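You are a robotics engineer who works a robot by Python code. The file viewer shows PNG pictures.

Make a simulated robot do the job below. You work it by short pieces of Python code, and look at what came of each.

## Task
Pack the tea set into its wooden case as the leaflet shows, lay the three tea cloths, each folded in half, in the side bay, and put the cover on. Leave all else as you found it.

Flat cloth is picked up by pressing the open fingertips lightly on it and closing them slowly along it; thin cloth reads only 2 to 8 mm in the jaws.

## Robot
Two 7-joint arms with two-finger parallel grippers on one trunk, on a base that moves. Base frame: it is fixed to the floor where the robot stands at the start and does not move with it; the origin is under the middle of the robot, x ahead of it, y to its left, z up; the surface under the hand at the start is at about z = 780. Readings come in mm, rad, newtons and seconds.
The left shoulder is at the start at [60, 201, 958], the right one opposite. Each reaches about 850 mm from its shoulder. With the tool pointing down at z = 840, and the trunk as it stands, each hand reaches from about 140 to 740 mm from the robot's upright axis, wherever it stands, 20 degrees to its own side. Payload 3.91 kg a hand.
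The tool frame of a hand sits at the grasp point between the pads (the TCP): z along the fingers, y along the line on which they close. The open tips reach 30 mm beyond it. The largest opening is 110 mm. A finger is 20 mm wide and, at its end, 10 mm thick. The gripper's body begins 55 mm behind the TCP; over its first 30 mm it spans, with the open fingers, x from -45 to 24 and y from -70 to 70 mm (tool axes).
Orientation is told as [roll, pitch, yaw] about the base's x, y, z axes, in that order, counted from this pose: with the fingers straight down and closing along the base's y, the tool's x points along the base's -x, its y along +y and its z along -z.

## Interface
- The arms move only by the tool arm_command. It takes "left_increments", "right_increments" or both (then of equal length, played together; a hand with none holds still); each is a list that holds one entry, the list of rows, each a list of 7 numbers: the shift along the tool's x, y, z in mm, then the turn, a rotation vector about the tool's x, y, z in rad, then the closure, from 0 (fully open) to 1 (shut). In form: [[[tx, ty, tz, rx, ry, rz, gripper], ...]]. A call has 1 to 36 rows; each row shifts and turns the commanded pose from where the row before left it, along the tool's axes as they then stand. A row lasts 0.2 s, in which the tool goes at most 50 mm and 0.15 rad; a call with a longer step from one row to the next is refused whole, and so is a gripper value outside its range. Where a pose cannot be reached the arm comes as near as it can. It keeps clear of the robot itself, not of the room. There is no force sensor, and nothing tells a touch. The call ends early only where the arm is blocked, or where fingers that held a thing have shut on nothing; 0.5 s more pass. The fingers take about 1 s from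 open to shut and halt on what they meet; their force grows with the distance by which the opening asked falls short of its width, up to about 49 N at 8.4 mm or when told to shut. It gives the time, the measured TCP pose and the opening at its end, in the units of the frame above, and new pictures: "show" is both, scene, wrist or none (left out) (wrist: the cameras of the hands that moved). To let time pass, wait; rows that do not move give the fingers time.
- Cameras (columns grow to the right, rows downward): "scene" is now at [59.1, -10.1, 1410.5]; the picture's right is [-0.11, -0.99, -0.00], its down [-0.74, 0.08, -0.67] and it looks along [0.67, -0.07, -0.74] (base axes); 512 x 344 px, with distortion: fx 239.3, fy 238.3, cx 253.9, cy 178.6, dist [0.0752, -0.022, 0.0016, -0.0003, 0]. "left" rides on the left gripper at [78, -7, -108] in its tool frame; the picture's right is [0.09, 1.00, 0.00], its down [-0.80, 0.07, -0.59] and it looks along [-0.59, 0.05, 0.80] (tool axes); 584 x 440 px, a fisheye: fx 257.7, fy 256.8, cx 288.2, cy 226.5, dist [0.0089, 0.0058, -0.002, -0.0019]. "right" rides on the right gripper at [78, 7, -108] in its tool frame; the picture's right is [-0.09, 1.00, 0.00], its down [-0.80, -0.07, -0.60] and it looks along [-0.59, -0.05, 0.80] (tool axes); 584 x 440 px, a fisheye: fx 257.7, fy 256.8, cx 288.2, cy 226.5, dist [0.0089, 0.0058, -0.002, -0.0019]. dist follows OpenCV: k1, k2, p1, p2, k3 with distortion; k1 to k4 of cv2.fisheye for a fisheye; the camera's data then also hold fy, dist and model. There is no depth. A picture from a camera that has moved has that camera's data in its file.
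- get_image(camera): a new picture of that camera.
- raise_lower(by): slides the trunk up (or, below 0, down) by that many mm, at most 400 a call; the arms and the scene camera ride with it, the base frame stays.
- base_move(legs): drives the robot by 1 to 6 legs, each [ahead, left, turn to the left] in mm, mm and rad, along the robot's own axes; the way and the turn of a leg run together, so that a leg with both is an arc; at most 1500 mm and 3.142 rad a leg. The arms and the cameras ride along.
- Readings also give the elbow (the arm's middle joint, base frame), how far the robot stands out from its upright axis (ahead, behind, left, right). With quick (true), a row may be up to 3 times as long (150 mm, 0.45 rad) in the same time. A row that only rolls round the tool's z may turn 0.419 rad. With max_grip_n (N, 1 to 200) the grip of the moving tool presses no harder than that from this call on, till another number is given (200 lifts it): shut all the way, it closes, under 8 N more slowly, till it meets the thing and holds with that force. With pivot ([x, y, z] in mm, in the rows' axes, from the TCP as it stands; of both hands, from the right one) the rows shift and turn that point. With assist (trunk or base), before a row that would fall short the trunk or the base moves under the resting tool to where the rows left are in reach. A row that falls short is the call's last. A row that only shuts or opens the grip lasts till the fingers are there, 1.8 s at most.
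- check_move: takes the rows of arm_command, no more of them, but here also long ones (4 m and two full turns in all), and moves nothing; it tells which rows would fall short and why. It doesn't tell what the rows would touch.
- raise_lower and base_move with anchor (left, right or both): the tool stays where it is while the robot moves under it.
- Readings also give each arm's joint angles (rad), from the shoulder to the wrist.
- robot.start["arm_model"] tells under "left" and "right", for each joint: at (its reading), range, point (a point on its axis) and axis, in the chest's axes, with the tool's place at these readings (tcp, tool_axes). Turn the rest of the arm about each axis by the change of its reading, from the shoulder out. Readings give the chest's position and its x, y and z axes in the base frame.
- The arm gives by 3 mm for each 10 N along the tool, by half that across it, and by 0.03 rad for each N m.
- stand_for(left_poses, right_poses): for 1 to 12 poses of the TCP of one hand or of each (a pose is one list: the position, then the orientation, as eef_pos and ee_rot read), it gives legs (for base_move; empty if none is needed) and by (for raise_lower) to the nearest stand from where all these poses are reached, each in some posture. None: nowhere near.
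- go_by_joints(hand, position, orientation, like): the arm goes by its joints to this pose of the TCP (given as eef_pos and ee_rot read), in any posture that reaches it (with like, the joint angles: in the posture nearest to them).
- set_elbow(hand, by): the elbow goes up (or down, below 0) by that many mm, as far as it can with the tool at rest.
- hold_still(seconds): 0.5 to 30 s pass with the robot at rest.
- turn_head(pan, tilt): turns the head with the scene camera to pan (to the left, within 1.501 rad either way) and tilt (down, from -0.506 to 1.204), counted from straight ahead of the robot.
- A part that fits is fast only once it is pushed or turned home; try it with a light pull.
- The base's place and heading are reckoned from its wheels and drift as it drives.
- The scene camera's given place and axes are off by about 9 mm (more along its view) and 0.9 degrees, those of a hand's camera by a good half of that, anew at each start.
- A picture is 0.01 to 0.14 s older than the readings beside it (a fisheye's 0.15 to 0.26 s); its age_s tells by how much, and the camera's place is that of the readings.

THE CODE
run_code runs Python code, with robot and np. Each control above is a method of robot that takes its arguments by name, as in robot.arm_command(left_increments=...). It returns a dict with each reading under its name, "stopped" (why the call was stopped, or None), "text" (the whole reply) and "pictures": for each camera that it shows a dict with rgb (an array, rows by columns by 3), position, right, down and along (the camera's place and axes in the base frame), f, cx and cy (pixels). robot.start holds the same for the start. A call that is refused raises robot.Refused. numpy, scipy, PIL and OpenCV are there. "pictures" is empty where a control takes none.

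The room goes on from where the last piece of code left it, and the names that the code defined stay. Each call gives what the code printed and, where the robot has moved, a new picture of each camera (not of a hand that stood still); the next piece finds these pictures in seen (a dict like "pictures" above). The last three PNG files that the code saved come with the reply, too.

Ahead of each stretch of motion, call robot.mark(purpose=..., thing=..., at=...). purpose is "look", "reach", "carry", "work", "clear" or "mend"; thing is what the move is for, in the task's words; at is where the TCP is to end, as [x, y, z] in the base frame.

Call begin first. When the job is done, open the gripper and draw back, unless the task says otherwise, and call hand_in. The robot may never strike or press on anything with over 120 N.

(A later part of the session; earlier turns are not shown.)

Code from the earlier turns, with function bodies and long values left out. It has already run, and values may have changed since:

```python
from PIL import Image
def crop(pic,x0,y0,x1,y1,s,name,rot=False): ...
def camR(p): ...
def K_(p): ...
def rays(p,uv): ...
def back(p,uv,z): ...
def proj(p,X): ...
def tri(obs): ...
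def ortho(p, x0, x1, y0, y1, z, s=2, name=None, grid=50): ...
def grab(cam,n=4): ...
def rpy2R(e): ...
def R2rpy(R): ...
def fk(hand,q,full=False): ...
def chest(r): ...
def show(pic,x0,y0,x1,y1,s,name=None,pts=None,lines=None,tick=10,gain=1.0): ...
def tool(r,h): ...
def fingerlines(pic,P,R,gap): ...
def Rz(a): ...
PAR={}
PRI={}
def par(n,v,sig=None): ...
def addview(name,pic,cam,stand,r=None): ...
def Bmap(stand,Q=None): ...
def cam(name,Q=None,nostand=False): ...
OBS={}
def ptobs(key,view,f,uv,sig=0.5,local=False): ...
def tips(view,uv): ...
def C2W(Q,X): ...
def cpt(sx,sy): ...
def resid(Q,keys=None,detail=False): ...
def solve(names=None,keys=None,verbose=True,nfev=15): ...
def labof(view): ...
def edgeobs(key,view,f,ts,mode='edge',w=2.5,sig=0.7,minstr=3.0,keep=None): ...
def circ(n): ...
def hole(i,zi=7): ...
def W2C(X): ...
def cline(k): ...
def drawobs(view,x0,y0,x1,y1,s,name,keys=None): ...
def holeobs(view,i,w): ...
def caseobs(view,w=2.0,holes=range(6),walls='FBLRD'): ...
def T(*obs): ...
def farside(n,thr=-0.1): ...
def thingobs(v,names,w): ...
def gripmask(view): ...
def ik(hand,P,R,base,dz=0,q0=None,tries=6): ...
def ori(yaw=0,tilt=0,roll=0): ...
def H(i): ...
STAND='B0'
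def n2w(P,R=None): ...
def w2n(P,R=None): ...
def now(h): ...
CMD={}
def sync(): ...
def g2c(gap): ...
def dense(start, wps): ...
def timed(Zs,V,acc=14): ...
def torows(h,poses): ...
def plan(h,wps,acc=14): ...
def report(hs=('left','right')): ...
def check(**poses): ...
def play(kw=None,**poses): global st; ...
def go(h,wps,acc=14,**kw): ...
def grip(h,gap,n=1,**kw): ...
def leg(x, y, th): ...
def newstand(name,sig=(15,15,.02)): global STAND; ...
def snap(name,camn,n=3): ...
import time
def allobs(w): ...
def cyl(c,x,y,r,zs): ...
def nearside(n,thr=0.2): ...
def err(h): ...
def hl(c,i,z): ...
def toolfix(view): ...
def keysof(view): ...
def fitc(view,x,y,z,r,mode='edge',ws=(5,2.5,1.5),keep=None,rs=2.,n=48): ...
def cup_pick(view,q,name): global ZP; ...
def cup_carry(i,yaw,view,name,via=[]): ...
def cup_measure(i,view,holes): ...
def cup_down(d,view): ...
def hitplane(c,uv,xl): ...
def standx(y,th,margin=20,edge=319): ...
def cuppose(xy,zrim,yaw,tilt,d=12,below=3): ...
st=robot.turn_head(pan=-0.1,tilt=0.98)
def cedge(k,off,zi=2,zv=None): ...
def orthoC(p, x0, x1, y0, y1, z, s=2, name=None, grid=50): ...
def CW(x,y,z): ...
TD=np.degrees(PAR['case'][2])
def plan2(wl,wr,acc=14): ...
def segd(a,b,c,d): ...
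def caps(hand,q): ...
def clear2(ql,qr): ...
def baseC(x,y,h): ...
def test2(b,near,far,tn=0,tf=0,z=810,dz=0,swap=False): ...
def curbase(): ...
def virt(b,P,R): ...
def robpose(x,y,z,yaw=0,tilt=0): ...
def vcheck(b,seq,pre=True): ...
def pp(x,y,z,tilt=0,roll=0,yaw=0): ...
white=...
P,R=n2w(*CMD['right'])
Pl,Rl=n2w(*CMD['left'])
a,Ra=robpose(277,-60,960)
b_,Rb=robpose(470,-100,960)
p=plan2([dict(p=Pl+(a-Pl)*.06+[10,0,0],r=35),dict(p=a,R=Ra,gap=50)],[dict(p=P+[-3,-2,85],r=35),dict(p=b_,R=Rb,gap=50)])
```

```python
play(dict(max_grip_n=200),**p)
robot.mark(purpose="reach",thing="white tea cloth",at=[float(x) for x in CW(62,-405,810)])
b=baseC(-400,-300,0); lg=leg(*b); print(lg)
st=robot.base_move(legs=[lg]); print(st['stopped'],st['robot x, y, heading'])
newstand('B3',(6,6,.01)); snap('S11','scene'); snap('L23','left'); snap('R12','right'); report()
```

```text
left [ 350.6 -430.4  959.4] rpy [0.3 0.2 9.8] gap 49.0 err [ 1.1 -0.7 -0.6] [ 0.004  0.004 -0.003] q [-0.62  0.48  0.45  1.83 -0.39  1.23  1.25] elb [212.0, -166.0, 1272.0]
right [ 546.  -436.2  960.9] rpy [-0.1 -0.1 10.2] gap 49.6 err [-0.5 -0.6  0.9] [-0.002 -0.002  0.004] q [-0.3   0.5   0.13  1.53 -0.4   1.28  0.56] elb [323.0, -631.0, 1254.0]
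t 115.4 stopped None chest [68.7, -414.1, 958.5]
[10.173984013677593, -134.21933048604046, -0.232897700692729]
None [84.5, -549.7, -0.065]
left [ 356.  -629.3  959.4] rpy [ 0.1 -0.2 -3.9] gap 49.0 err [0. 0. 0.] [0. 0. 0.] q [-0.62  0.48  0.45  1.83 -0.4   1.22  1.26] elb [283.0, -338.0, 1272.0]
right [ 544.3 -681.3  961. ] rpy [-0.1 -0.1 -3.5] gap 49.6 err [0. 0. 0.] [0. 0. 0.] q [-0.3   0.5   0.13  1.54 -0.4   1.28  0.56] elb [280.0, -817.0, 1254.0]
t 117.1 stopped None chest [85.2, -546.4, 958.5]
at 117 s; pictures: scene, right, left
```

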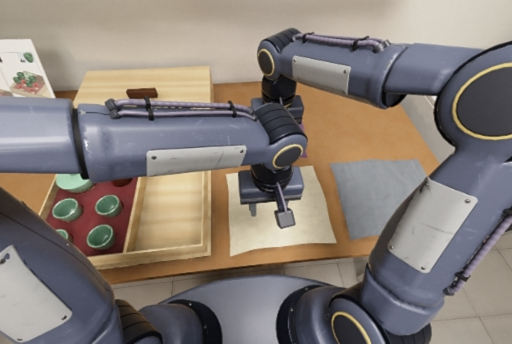

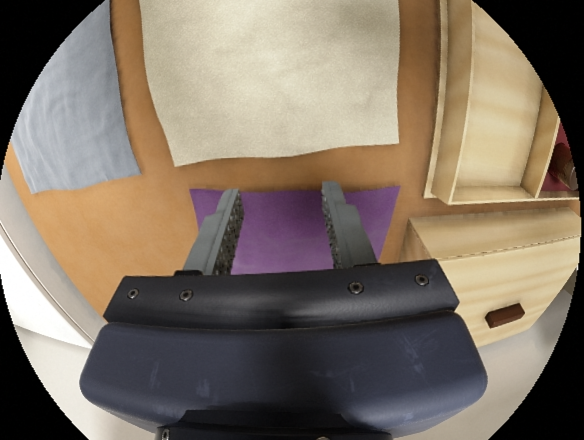

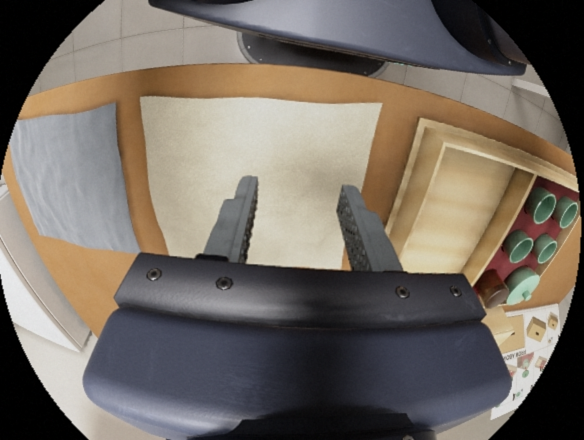

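```python
for i in(2,4,5): par(f'cup{i}',[*H(i),832.4,26.5],[1,1,1.5,.2])
for w in(5,3,2):
    caseobs('S11',w,holes=[],walls='FR'); caseobs('L23',w,holes=[],walls='FRD'); caseobs('R12',w,holes=[],walls='BRD')
    thingobs('S11',['cup3','cup4','cup5','cup2'],w); thingobs('L23',['cup3','cup4','cup5','cup2'],w)
    solve(['B3'],[k for k in OBS if OBS[k]['view'] in('S11','L23','R12')],verbose=(w==2))
thingobs('S10',['cup2','cup3','cup4'],1.5); caseobs('S10',2,holes=[5],walls='FLRD')
PRI['v_R6']=(np.zeros(6),np.array([1.5,1.5,1.5,.003,.003,.003]))
for v in('R7','R11'): PAR['v_'+v]=np.zeros(6); PRI['v_'+v]=PRI['v_R6']
t0=time.time(); used=set(o['view'] for o in OBS.values())
def allnames(): 
    used=set(o['view'] for o in OBS.values())
    return [n for n in PAR if n not in('B0','caddyb','cupC','cupD') and (not n.startswith('v_') or n[2:] in used)]
OBS.pop('R3cupC',None); OBS.pop('R3cupD',None)
solve(allnames(),verbose=['m_left','m_right','m_scene','case','cdim','B1','B2','B3','cup2','cup3','cup4','cup5']); print(time.time()-t0,PAR['v_R6'])
a=orthoC(cam('L23'),-220,200,-620,0,781,1.5); b=orthoC(cam('R12'),-20,420,-620,0,781,1.5)
Image.fromarray(np.vstack([b,a])).save('a.png')
for h in('left','right'): print(h,W2C(now(h)[0]))
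```

```text
cost 41.6 n 274
B3 [-0.8485 -4.8929 -0.0069] +- [0.613 0.782 0.002]
cost 195.3 n 4172
m_scene [ 1.7446 -7.7518 -0.9196 -0.0137 -0.0023 -0.003 ] +- [1.052 1.247 0.845 0.002 0.001 0.001]
m_left [-5.4496  1.3235  3.3672  0.0066 -0.0002 -0.0102] +- [0.261 0.376 0.466 0.001 0.001 0.001]
m_right [ 5.0575 -2.0274 -1.5325  0.0054  0.0011 -0.0013] +- [0.312 0.408 0.559 0.002 0.001 0.001]
case [ 501.067  -277.3655   -0.0595] +- [0.543 0.445 0.002]
cdim [146.7 202.1 826.2   5.  -22.7  10.  786.9 804. ] +- [   0.2    0.2    0.5 1000.1    0.3  999.9    0.5    0.5]
B1 [ 0.149  -1.6505  0.0006] +- [0.525 0.653 0.001]
B2 [-0.3762 -5.4662 -0.0034] +- [0.854 1.068 0.002]
cup3 [ 490.3 -235.4  832.6   26.5] +- [0.6 0.5 0.5 0.1]
B3 [-0.4109 -5.0019 -0.0045] +- [1.125 1.399 0.003]
cup2 [ 496.7 -136.   833.4   26.4] +- [0.7 0.7 0.7 0.2]
cup4 [ 411.7 -132.6  832.3   26.4] +- [0.6 0.7 0.8 0.2]
cup5 [ 405.9 -232.2  832.    26.5] +- [0.6 0.7 0.8 0.2]
26.236822366714478 [ 0.05720744 -2.34777757 -2.15077191  0.00086427 -0.0017217  -0.00047198]
left [-124.1528077  -359.67395372  959.4       ]
right [  66.80303438 -400.94520733  961.        ]
at 117 s; pictures: a.png
```

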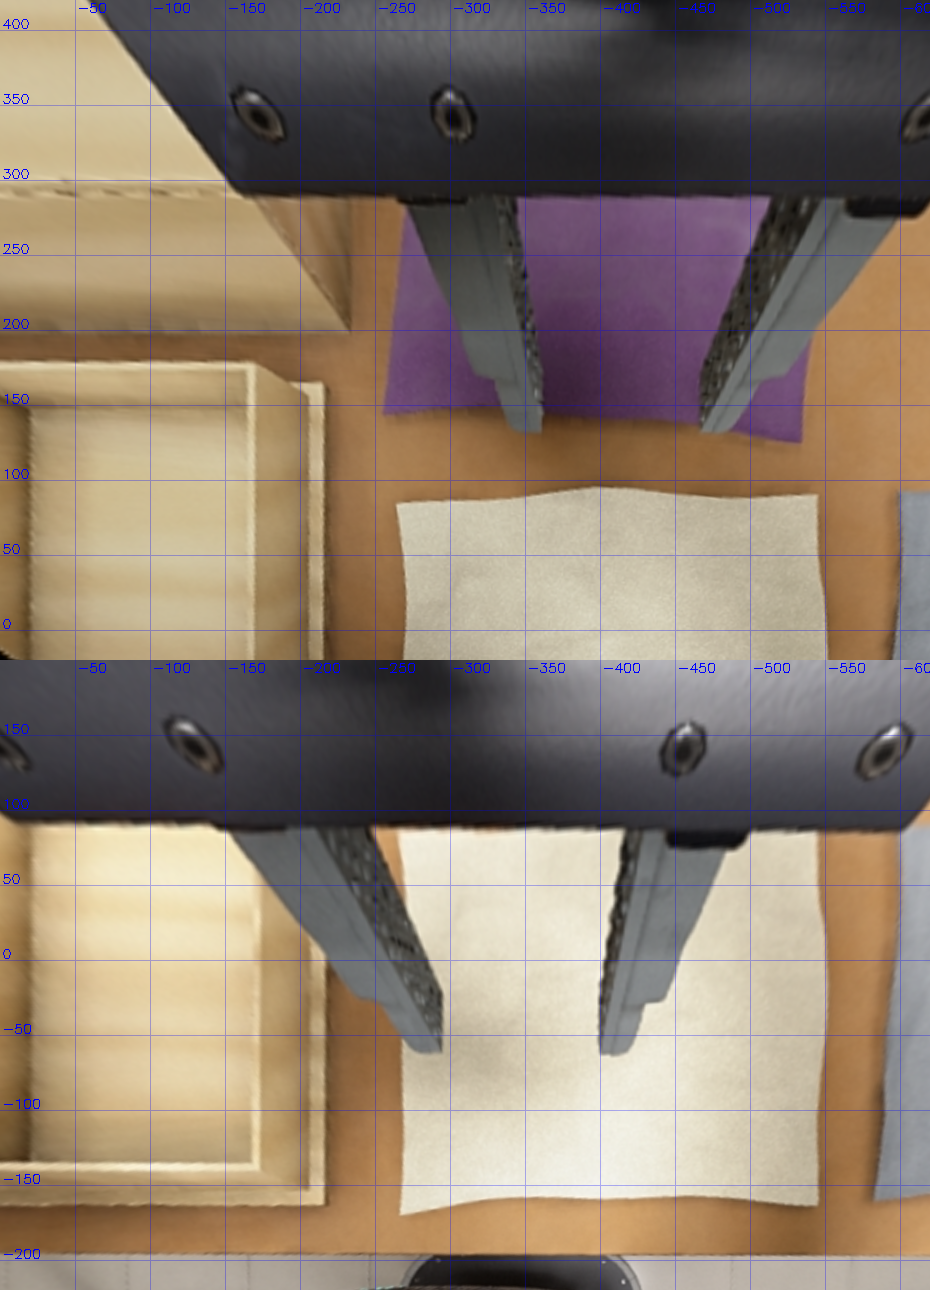

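```python
TD=np.degrees(PAR['case'][2])
def W(x,y,z,tilt=0,roll=0,yaw=0,**k): return dict(p=CW(x,y,z),R=ori(TD+yaw,tilt,roll),**k)
p=plan2([W(-123,-406,860,r=30,gap=52),W(-123,-406,820,v=25,r=5),W(-123,-406,807,v=6)],[W(60,-407.5,860,r=30,gap=52),W(60,-407.5,820,v=25,r=5),W(60,-407.5,807.5,v=6)])
check(**p); play(**p)
```

```text
check: 9 rows; every row is in reach
left [ 353.9 -675.1  810.6] rpy [ 0.1 -0.  -3.6] gap 52.0 err [-0.3  0.2  3.6] [ 0.002 -0.    -0.004] q [-0.73  0.84  0.29  1.89 -0.58  0.83  1.45] elb [339.0, -441.0, 1228.0]
right [ 536.7 -687.3  811. ] rpy [ 0.   0.  -3.6] gap 50.3 err [-0.   0.4  3.5] [-0.     0.    -0.003] q [-0.23  0.69  0.05  1.75 -0.49  0.86  0.62] elb [338.0, -806.0, 1220.0]
t 119.5 stopped None chest [84.2, -545.9, 958.7]
at 120 s; pictures: scene, right, left
```

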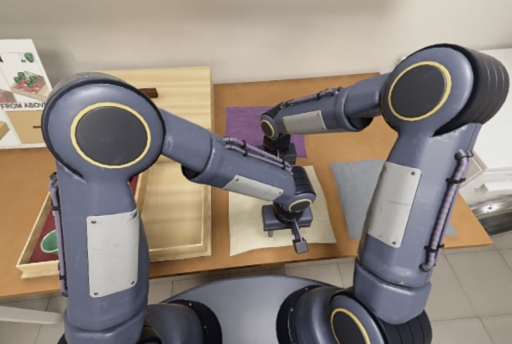

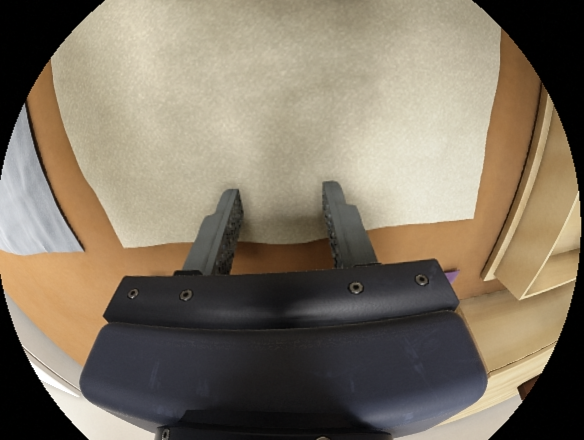

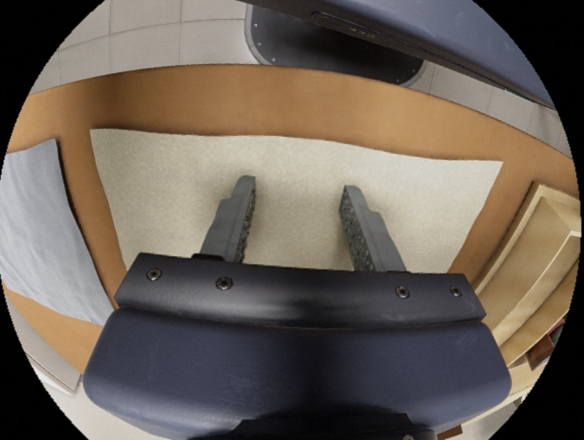

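```python
def pinch(hs,gaps=(45,39,33,27,21,15,8,0,0,0)):
    return play(dict(max_grip_n=200),**{h:[(*n2w(*CMD[h]),g2c(g)) for g in gaps] for h in hs})
robot.mark(purpose="work",thing="white tea cloth",at=[float(x) for x in CW(60,-407,811)])
pinch(('left','right'))
a=grab('left',2); b=grab('right',2)
Image.fromarray(np.vstack([show(a,60,90,540,290,3),show(b,60,90,540,290,3)])).save('a.png')
```

```text
left [ 354.7 -675.3  810.7] rpy [-0.  -0.3 -3.4] gap 2.0 err [0.6 0.  3.7] [-0.    -0.005  0.001] q [-0.73  0.84  0.29  1.89 -0.58  0.82  1.45] elb [338.0, -441.0, 1228.0]
right [ 536.4 -687.3  811. ] rpy [-0.1  0.2 -3.6] gap 2.0 err [-0.3  0.4  3.5] [-0.002  0.003 -0.004] q [-0.24  0.69  0.05  1.75 -0.49  0.86  0.62] elb [338.0, -806.0, 1220.0]
t 128.1 stopped None chest [84.4, -546.0, 958.5]
at 128 s; pictures: scene, right, left, a.png
```

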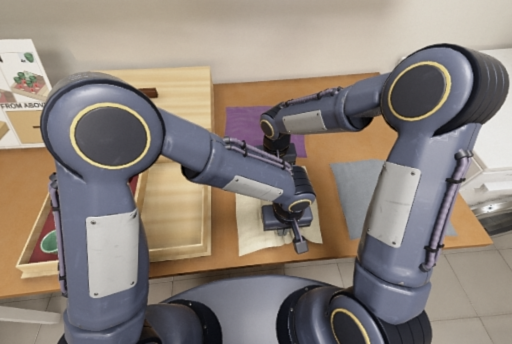

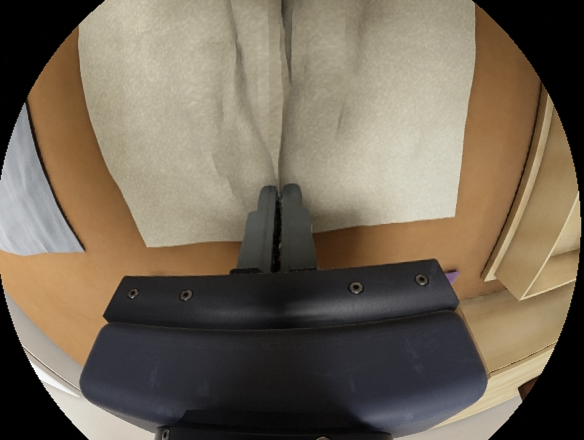

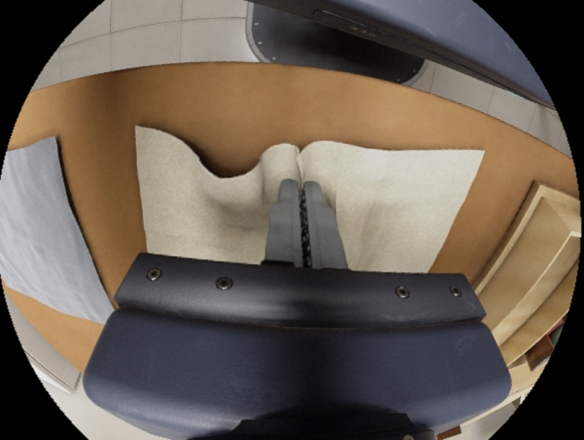

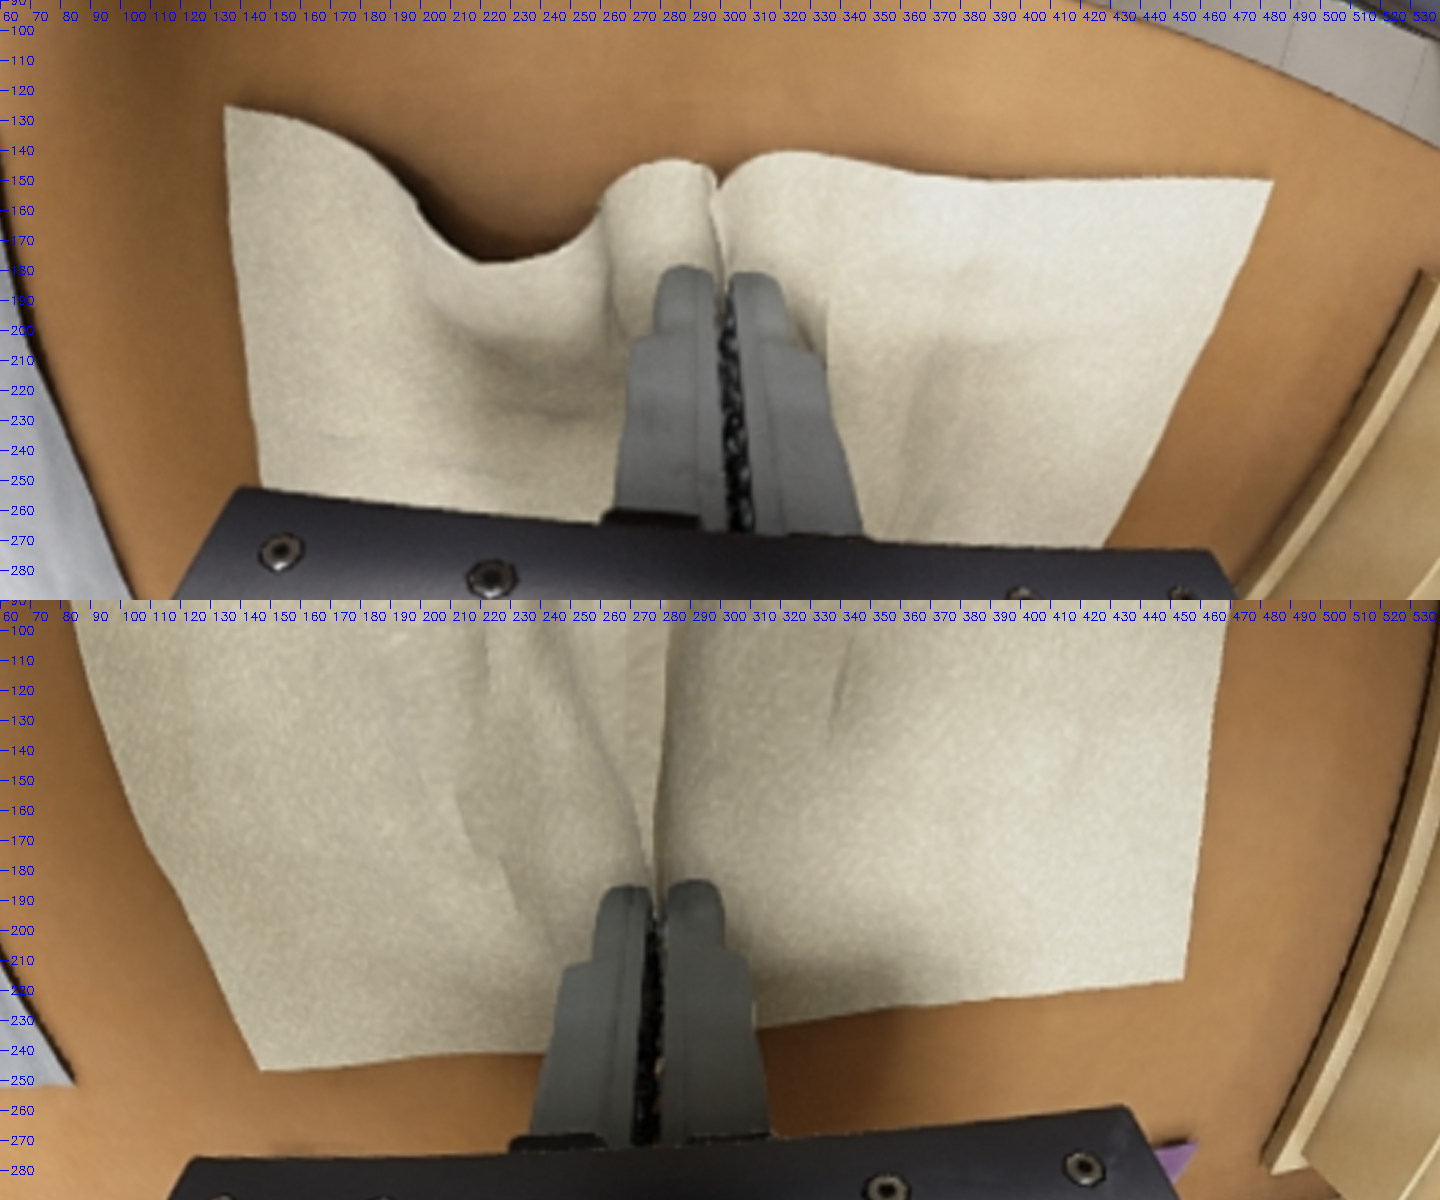

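```python
robot.mark(purpose="work",thing="white tea cloth",at=[float(x) for x in CW(85,-380,950)])
p=plan2([W(-123,-406,900,v=22,r=40),W(-100,-385,950,v=22)],[W(60,-407.5,900,v=22,r=40),W(83,-386,950,v=22)])
check(**p); play(**p)
s=grab('scene',2); crop(s,130,90,400,300,5,'a.png')
```

```text
check: 9 rows; every row is in reach
left [ 378.3 -655.6  950.4] rpy [-0.1 -0.3 -3.2] gap 2.0 err [-0.   0.1  0.4] [-0.002 -0.005  0.004] q [-0.65  0.57  0.41  1.74 -0.43  1.22  1.26] elb [301.0, -365.0, 1263.0]
right [ 560.5 -666.6  950.2] rpy [-0.1  0.3 -3.6] gap 2.0 err [-0.5  1.   0.2] [-0.002  0.005 -0.004] q [-0.33  0.57  0.11  1.47 -0.39  1.28  0.57] elb [299.0, -804.0, 1246.0]
t 130.3 stopped None chest [85.3, -546.2, 958.0]
at 132 s; pictures: scene, right, left, a.png
```

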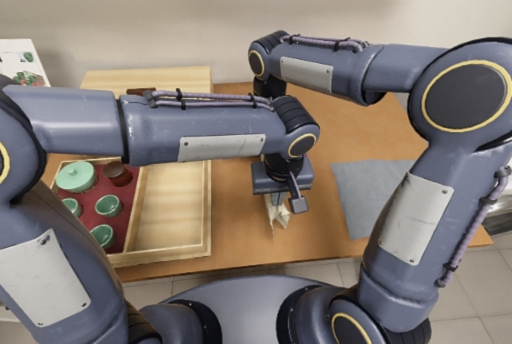

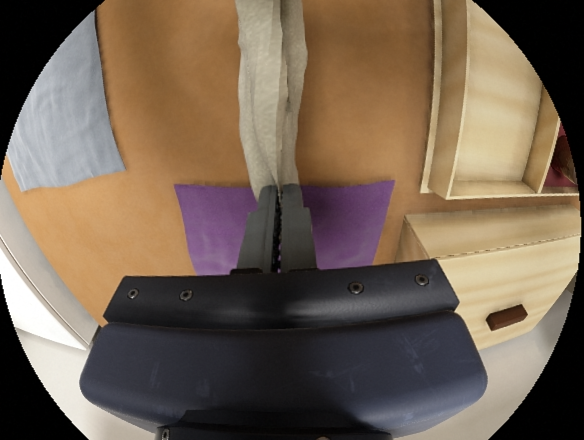

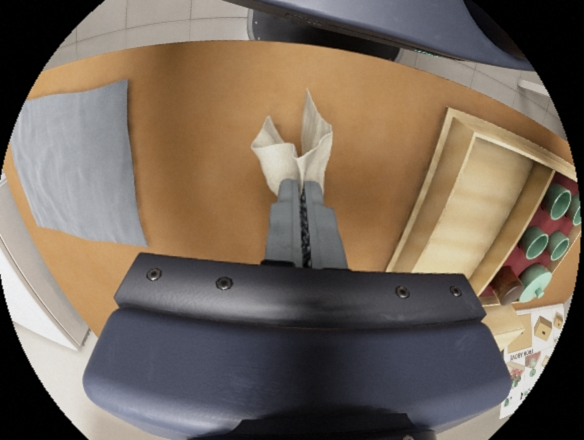

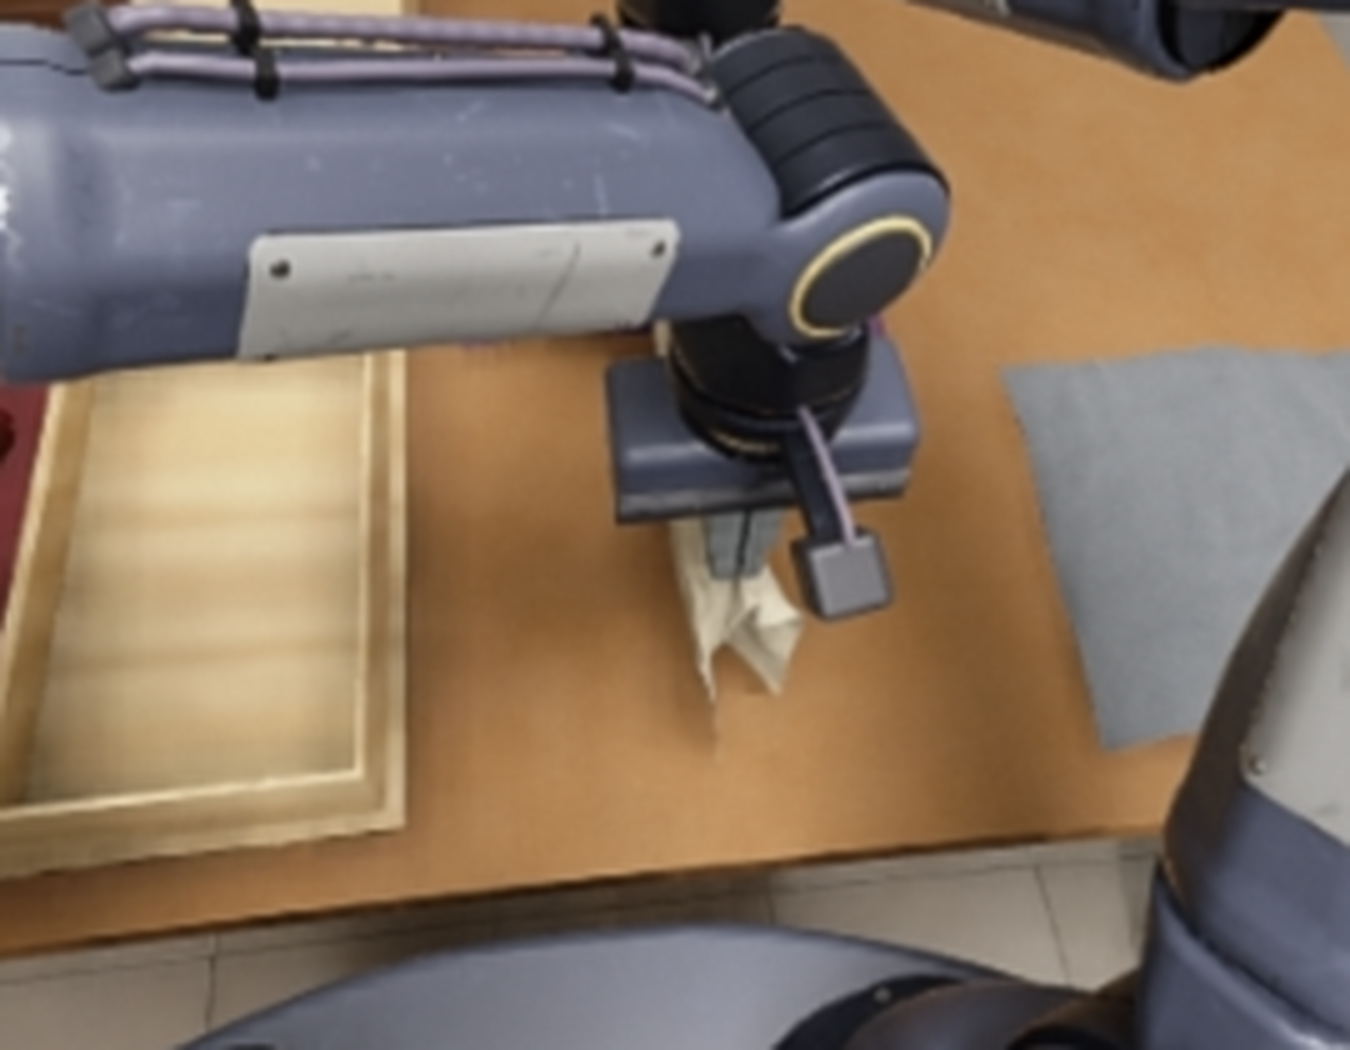

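```python
snap('S12','scene',2); snap('L24','left',2); snap('R13','right',2)
show(cam('L24'),230,70,370,210,7,'a.png'); show(cam('S12'),250,180,320,255,12,'b.png'); show(cam('R13'),200,0,360,220,4,'c.png')
for a,b in(((306.5,89),(273,242)),((268,116),(285.6,229))):
    X=T(('L24',a),('S12',b)); print(W2C(X))
```

```text
[ 329.2 -646.5  792.5] [array([0.3, 0.3]), array([0.1, 0.1])]
[-149.62732855 -378.72164829  792.46015411]
[ 356.4 -684.3  800.3] [array([-0.8, -0.7]), array([-0.4, -0.2])]
[-120.24831628 -414.76722028  800.34909302]
at 132 s; pictures: a.png, b.png, c.png
```

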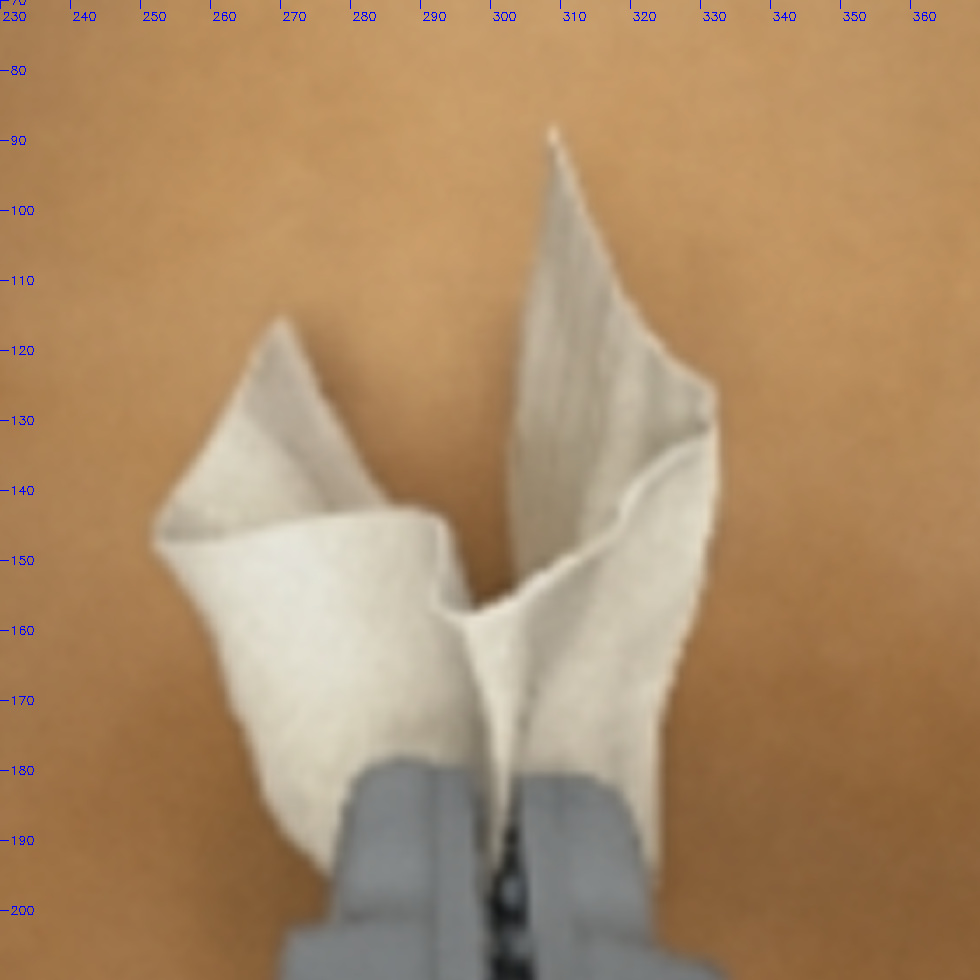

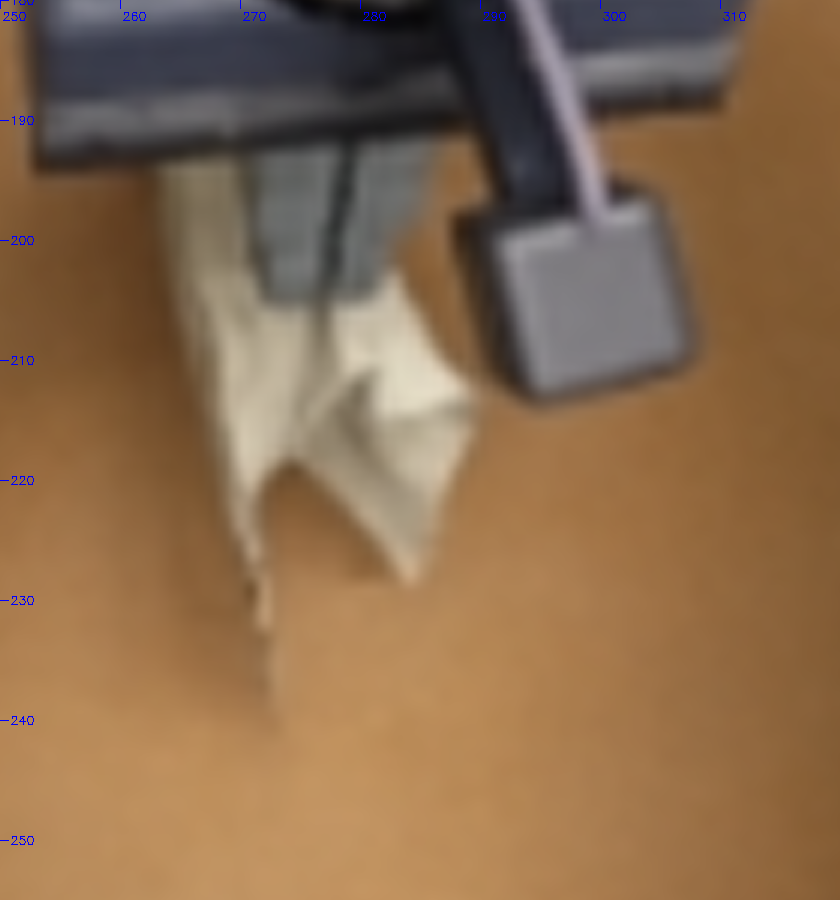

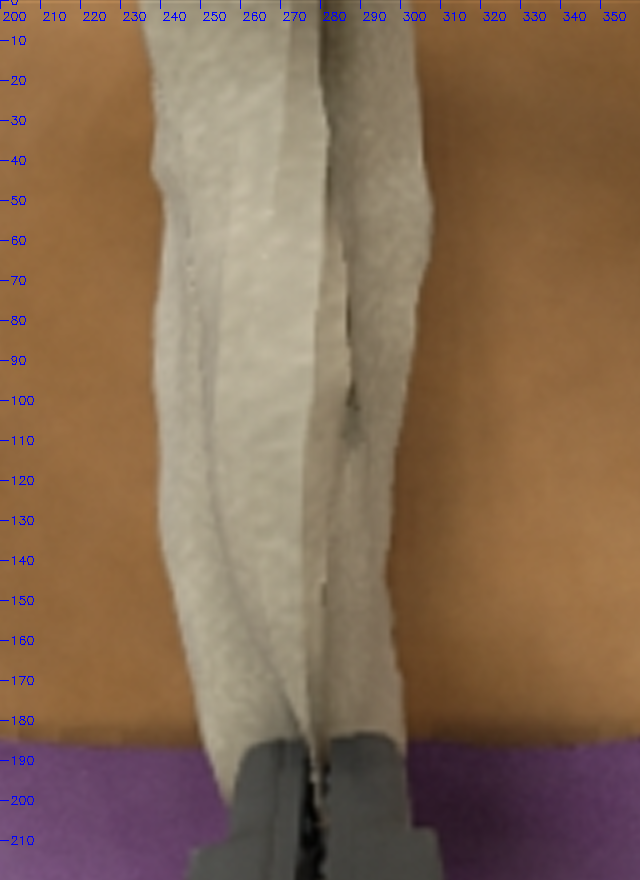

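```python
robot.mark(purpose="carry",thing="white tea cloth",at=[float(x) for x in CW(95,-55,828)])
def lay(xn,xf,zend,yend=-55,pre=()):
    def path(x): return list(pre and [W(x,*pre,v=35,r=60)])+[W(x,-195,950,v=35,r=50),W(x,-115,888,v=20,r=30),W(x,yend,zend,v=14)]
    return plan2(path(xn),path(xf))
p=lay(-89,94,828)
check(**p); play(**p)
snap('S13','scene',2); snap('L25','left',2); snap('R14','right',2)
a=orthoC(cam('L25'),-170,60,-240,20,792,2.5); b=orthoC(cam('R14'),-30,170,-240,20,792,2.5)
Image.fromarray(np.vstack([b,a])).save('a.png')
```

```text
check: 18 rows; every row is in reach
left [ 409.  -325.8  828.8] rpy [-0.3 -0.4 -3.2] gap 2.0 err [0.1 1.2 0.8] [-0.005 -0.007  0.004] q [ 0.08  0.17  0.01  2.32 -0.55  0.7   0.38] elb [220.0, -234.0, 1271.0]
right [ 591.1 -335.5  827.7] rpy [-0.2  0.3 -3.6] gap 2.0 err [-0.6  2.4 -0.3] [-0.004  0.005 -0.004] q [-0.77  1.46  0.15  0.52 -0.39  1.44  0.91] elb [385.0, -561.0, 1076.0]
t 136.1 stopped None chest [85.4, -544.4, 958.8]
at 136 s; pictures: scene, right, left, a.png
```

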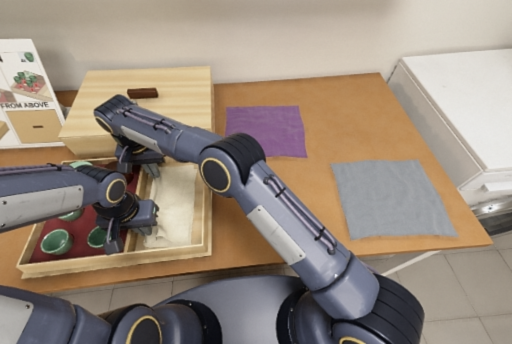

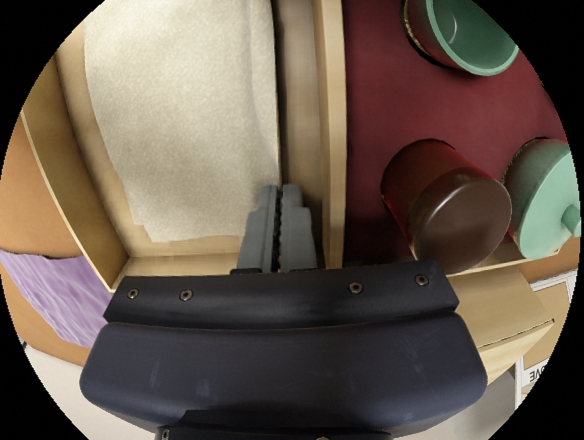

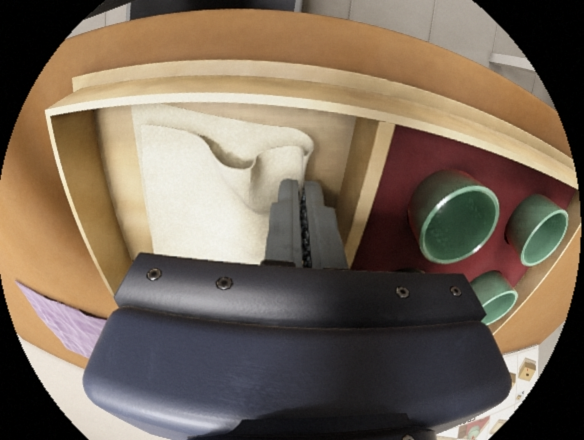

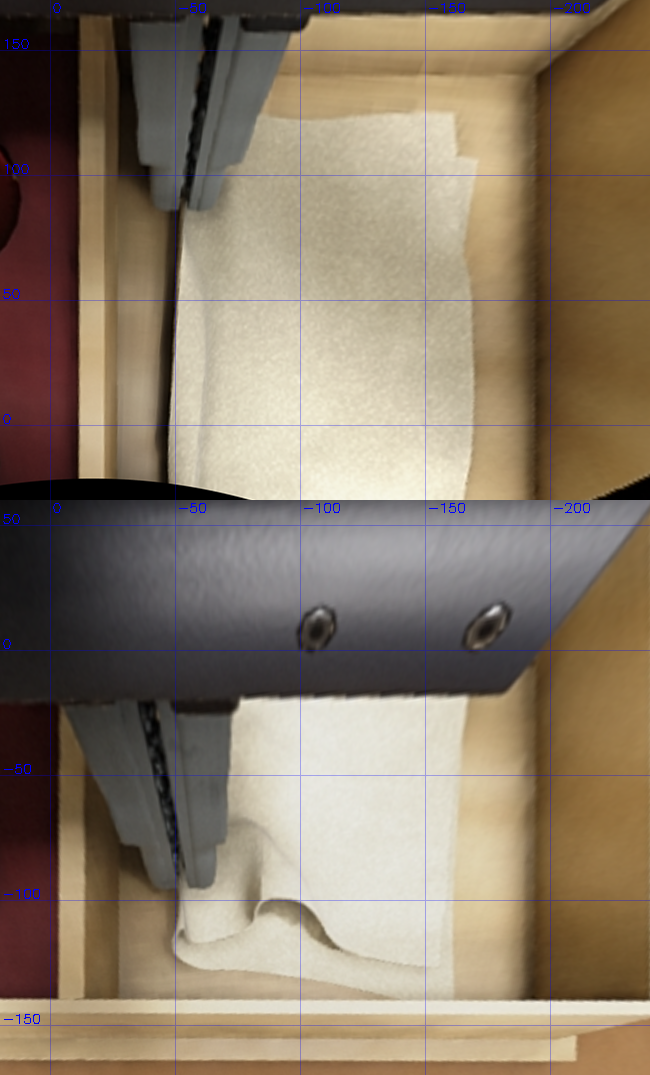

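```python
def release2(gap=13):
    P={h:n2w(*CMD[h]) for h in('left','right')}
    return play(dict(max_grip_n=200),**{h:[(P[h][0]+[0,0,dz],P[h][1],g2c(gap)) for dz in(0.5,1.5,4)] for h in P})
robot.mark(purpose="clear",thing="white tea cloth",at=[float(x) for x in CW(94,-55,900)])
release2()
robot.mark(purpose="reach",thing="purple tea cloth",at=[float(x) for x in CW(178,-396,810)])
p=plan2([W(-89,-55,905,v=30,r=30,gap=15),W(-40,-200,915,r=100,gap=35),W(178,-396,900,gap=52,r=30),W(178,-396,870)],
        [W(92,-57,905,v=30,r=30,gap=15),W(100,-380,930,r=100,gap=35),W(20,-640,940,gap=52,r=30),W(10,-650,940)])
check(**p)
```

```text
left [ 409.1 -325.9  831.5] rpy [ 0.1 -0.2 -3.6] gap 12.9 err [ 0.2  1.1 -0.5] [ 0.002 -0.003 -0.003] q [ 0.07  0.16  0.02  2.31 -0.55  0.72  0.38] elb [218.0, -234.0, 1271.0]
right [ 592.5 -337.3  831.9] rpy [-0.3 -0.2 -3.6] gap 12.9 err [ 0.8  0.6 -0.1] [-0.005 -0.004 -0.004] q [-0.77  1.44  0.14  0.53 -0.39  1.44  0.91] elb [384.0, -562.0, 1079.0]
t 138.4 stopped None chest [85.4, -544.5, 958.8]
check: 20 rows; every row is in reach
at 138 s; pictures: scene, right, left
```

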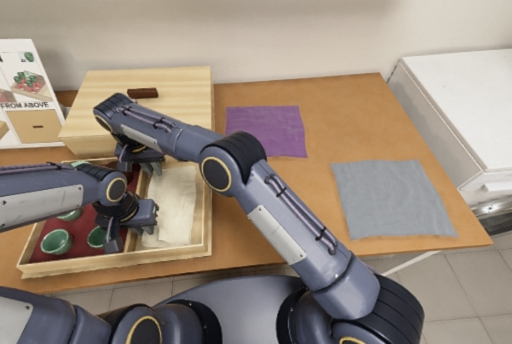

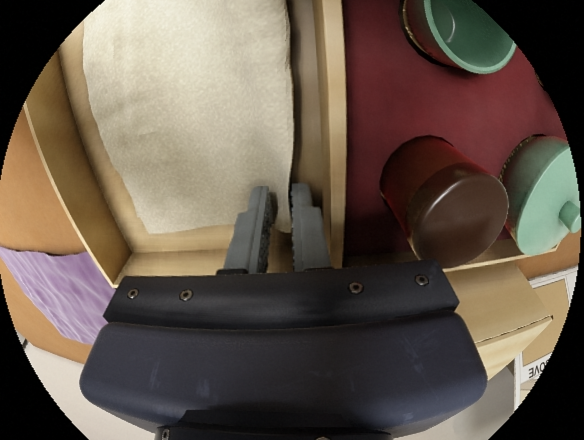

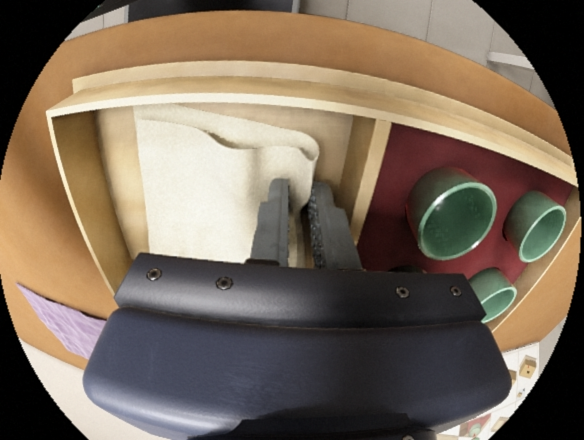

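```python
play(**p)
snap('S14','scene',3); snap('L26','left',2); snap('R15','right',2)
orthoC(cam('L26'),-170,420,-600,20,782,1.8,'a.png'); show(cam('S14'),110,140,240,280,7,'b.png');
```

```text
left [ 655.6 -683.7  870.6] rpy [-0.1  0.1 -3.5] gap 52.0 err [ 0.4 -0.4  0.6] [-0.002  0.002 -0.001] q [-0.47  1.21  0.23  0.73 -0.52  1.43  0.71] elb [432.0, -460.0, 1119.0]
right [ 473.  -926.3  940.2] rpy [ 0.1  0.  -3.6] gap 52.0 err [0.6 0.6 0.2] [ 0.002 -0.    -0.003] q [ 0.16  0.2  -0.05  1.72 -0.36  1.18 -0.08] elb [187.0, -878.0, 1266.0]
t 143.5 stopped None chest [85.7, -546.9, 958.4]
at 144 s; pictures: scene, right, left, a.png, b.png
```

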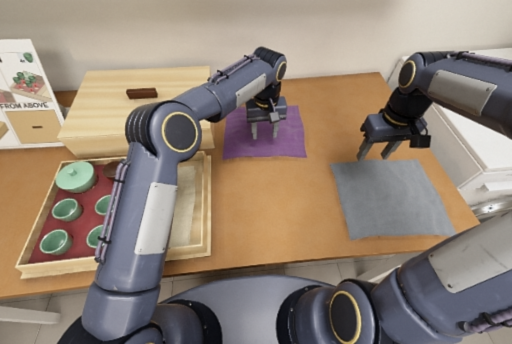

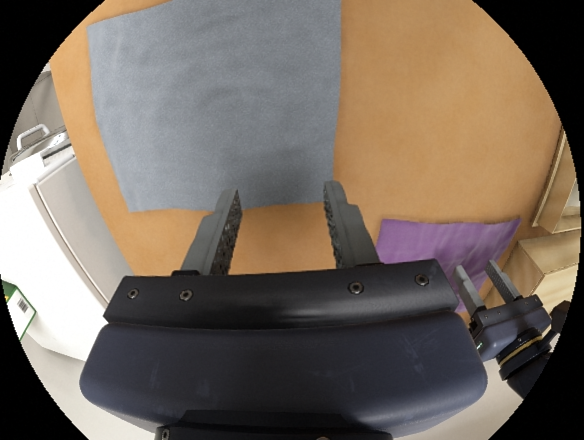

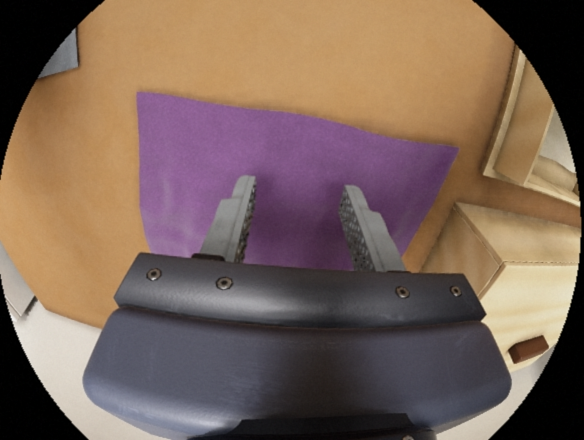

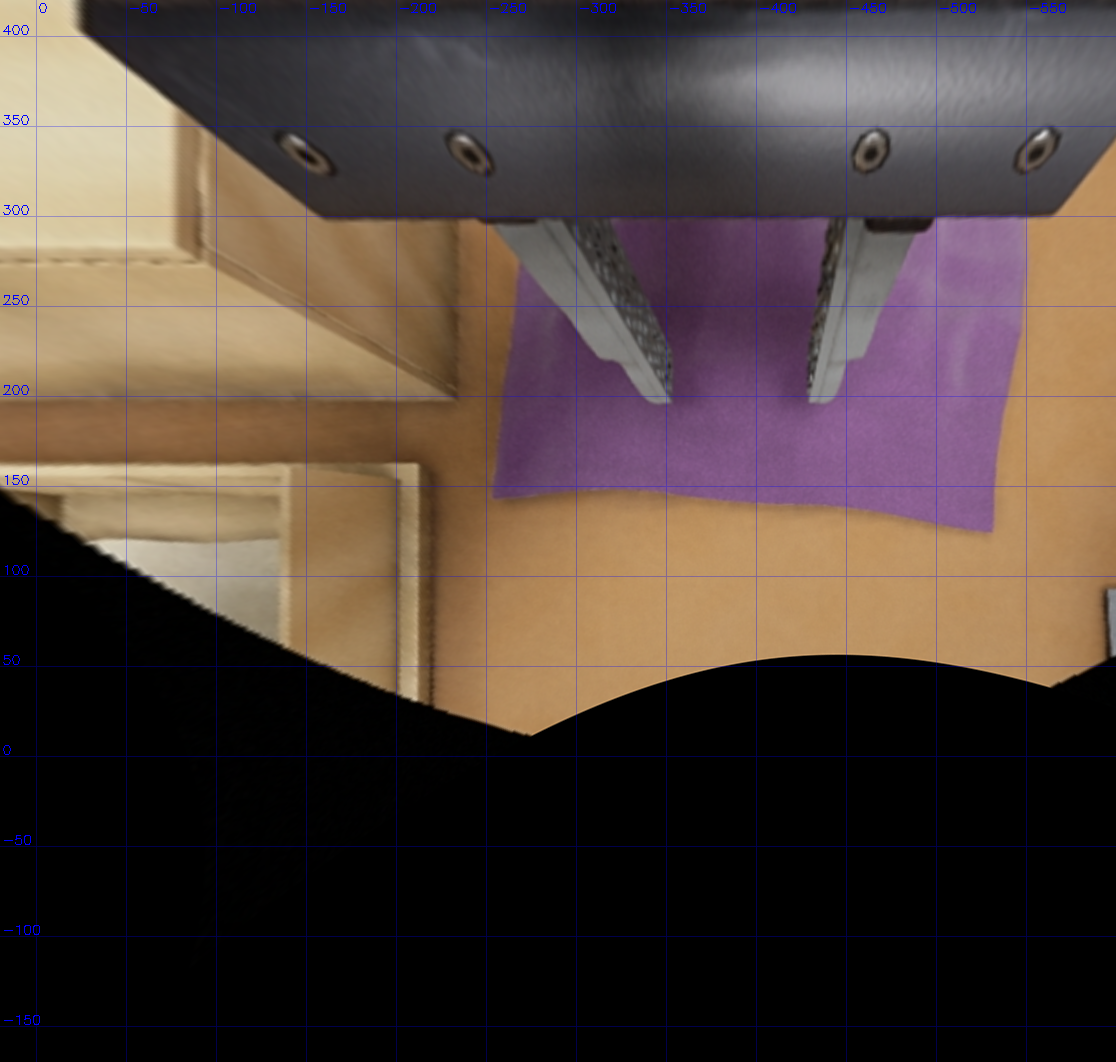

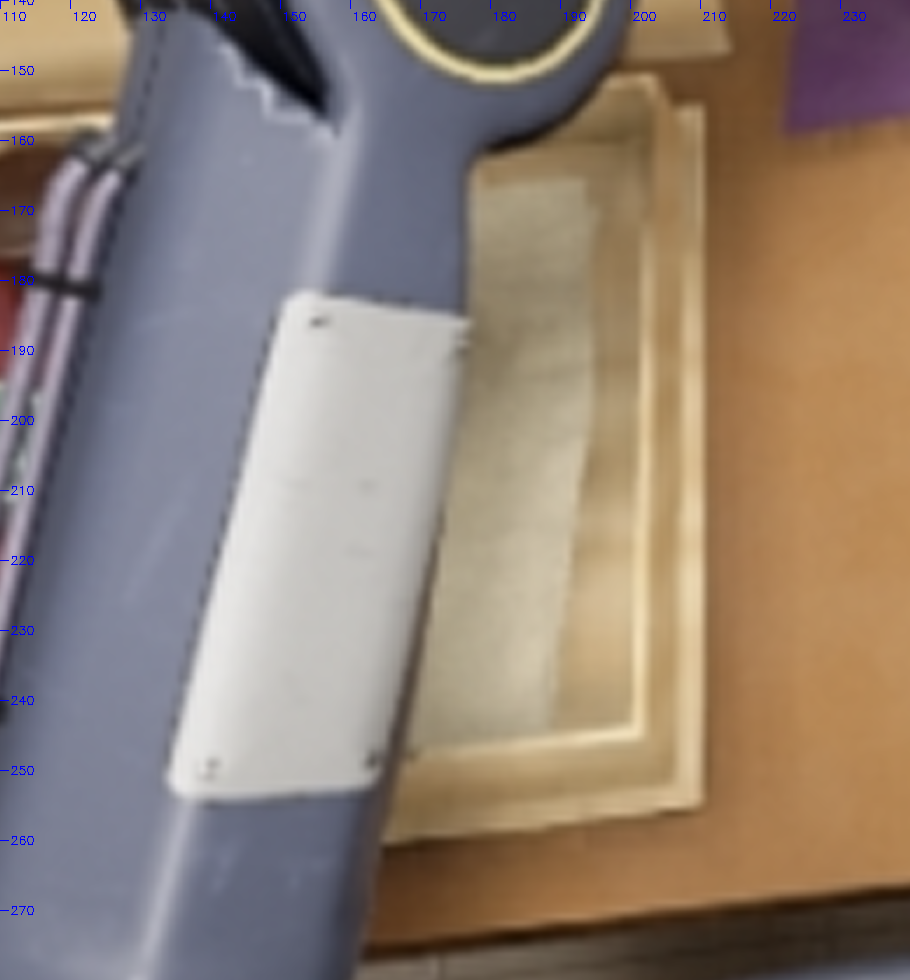

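```python
def pinch(hs):
    gaps=list(range(47,10,-4))+[5,0]
    P={h:n2w(*CMD[h]) for h in hs}
    return play(dict(max_grip_n=200),**{h:[(P[h][0]+[0,0,-.3*np.sin(np.pi*(i+1)/len(gaps))+.06*(i%2)],P[h][1],g2c(g)) for i,g in enumerate(gaps)]+[(P[h][0]+[0,0,.06],P[h][1],1.)] for h in hs})
go('left',[W(176,-396.5,820,yaw=-4,v=22,r=5),W(176,-396.5,807.3,yaw=-4,v=6)])
robot.mark(purpose="work",thing="purple tea cloth",at=[float(x) for x in CW(176,-396,811)])
pinch(('left',))
```

```text
left [ 653.4 -684.4  810.4] rpy [ 0.1 -0.2 -7.5] gap 52.0 err [ 0.2 -0.7  3.1] [ 0.001 -0.004 -0.001] q [-0.44  1.27  0.22  0.81 -0.54  1.3   0.67] elb [442.0, -460.9, 1100.0]
t 145.2 stopped None chest [85.2, -546.8, 958.5]
left [ 654.  -684.6  810.4] rpy [ 0.1 -0.1 -7.4] gap 1.7 err [ 0.8 -0.9  3. ] [ 0.002 -0.002  0.001] q [-0.44  1.27  0.22  0.81 -0.53  1.3   0.67] elb [442.0, -462.0, 1100.0]
t 148.7 stopped None chest [85.4, -546.9, 958.4]
at 149 s; pictures: scene, left
```

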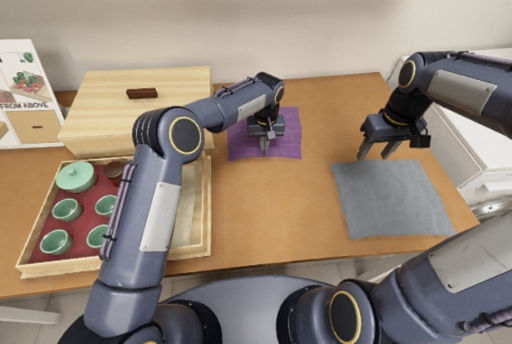

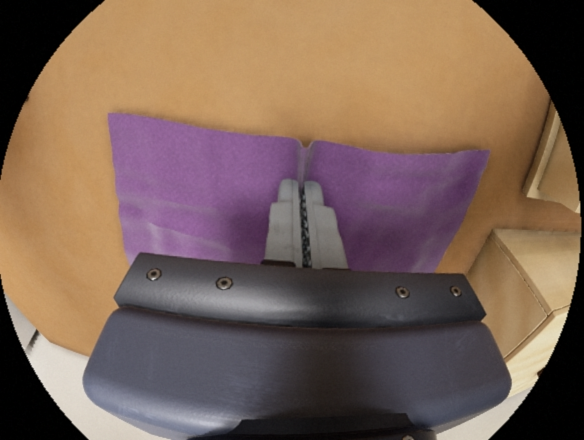

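```python
def seqcheck(seq):
    L=[(*l,1.) for l,r_ in seq]; Rr=[(*r_,g2c(52)) for l,r_ in seq]
    return robot.check_move(left_increments=[torows('left',L)[0]],right_increments=[torows('right',Rr)[0]])['text']
for xn in(20,-20,-60):
    seq=[(pp(xn,-400,818),pp(120,-600,930)),(pp(xn,-400,818),pp(xn+183,-410,880)),(pp(xn,-400,818),pp(xn+183,-410,810)),(pp(xn-15,-400,900),pp(xn+168,-410,900)),(pp(-80,-340,950),pp(103,-340,950)),(pp(-89,-195,950),pp(94,-195,950)),(pp(-89,-55,830),pp(94,-55,830))]
    print(xn,seqcheck(seq)[:300])
```

```text
20 every row is in reach
-20 every row is in reach
-60 every row is in reach
at 149 s; pictures: scene
```

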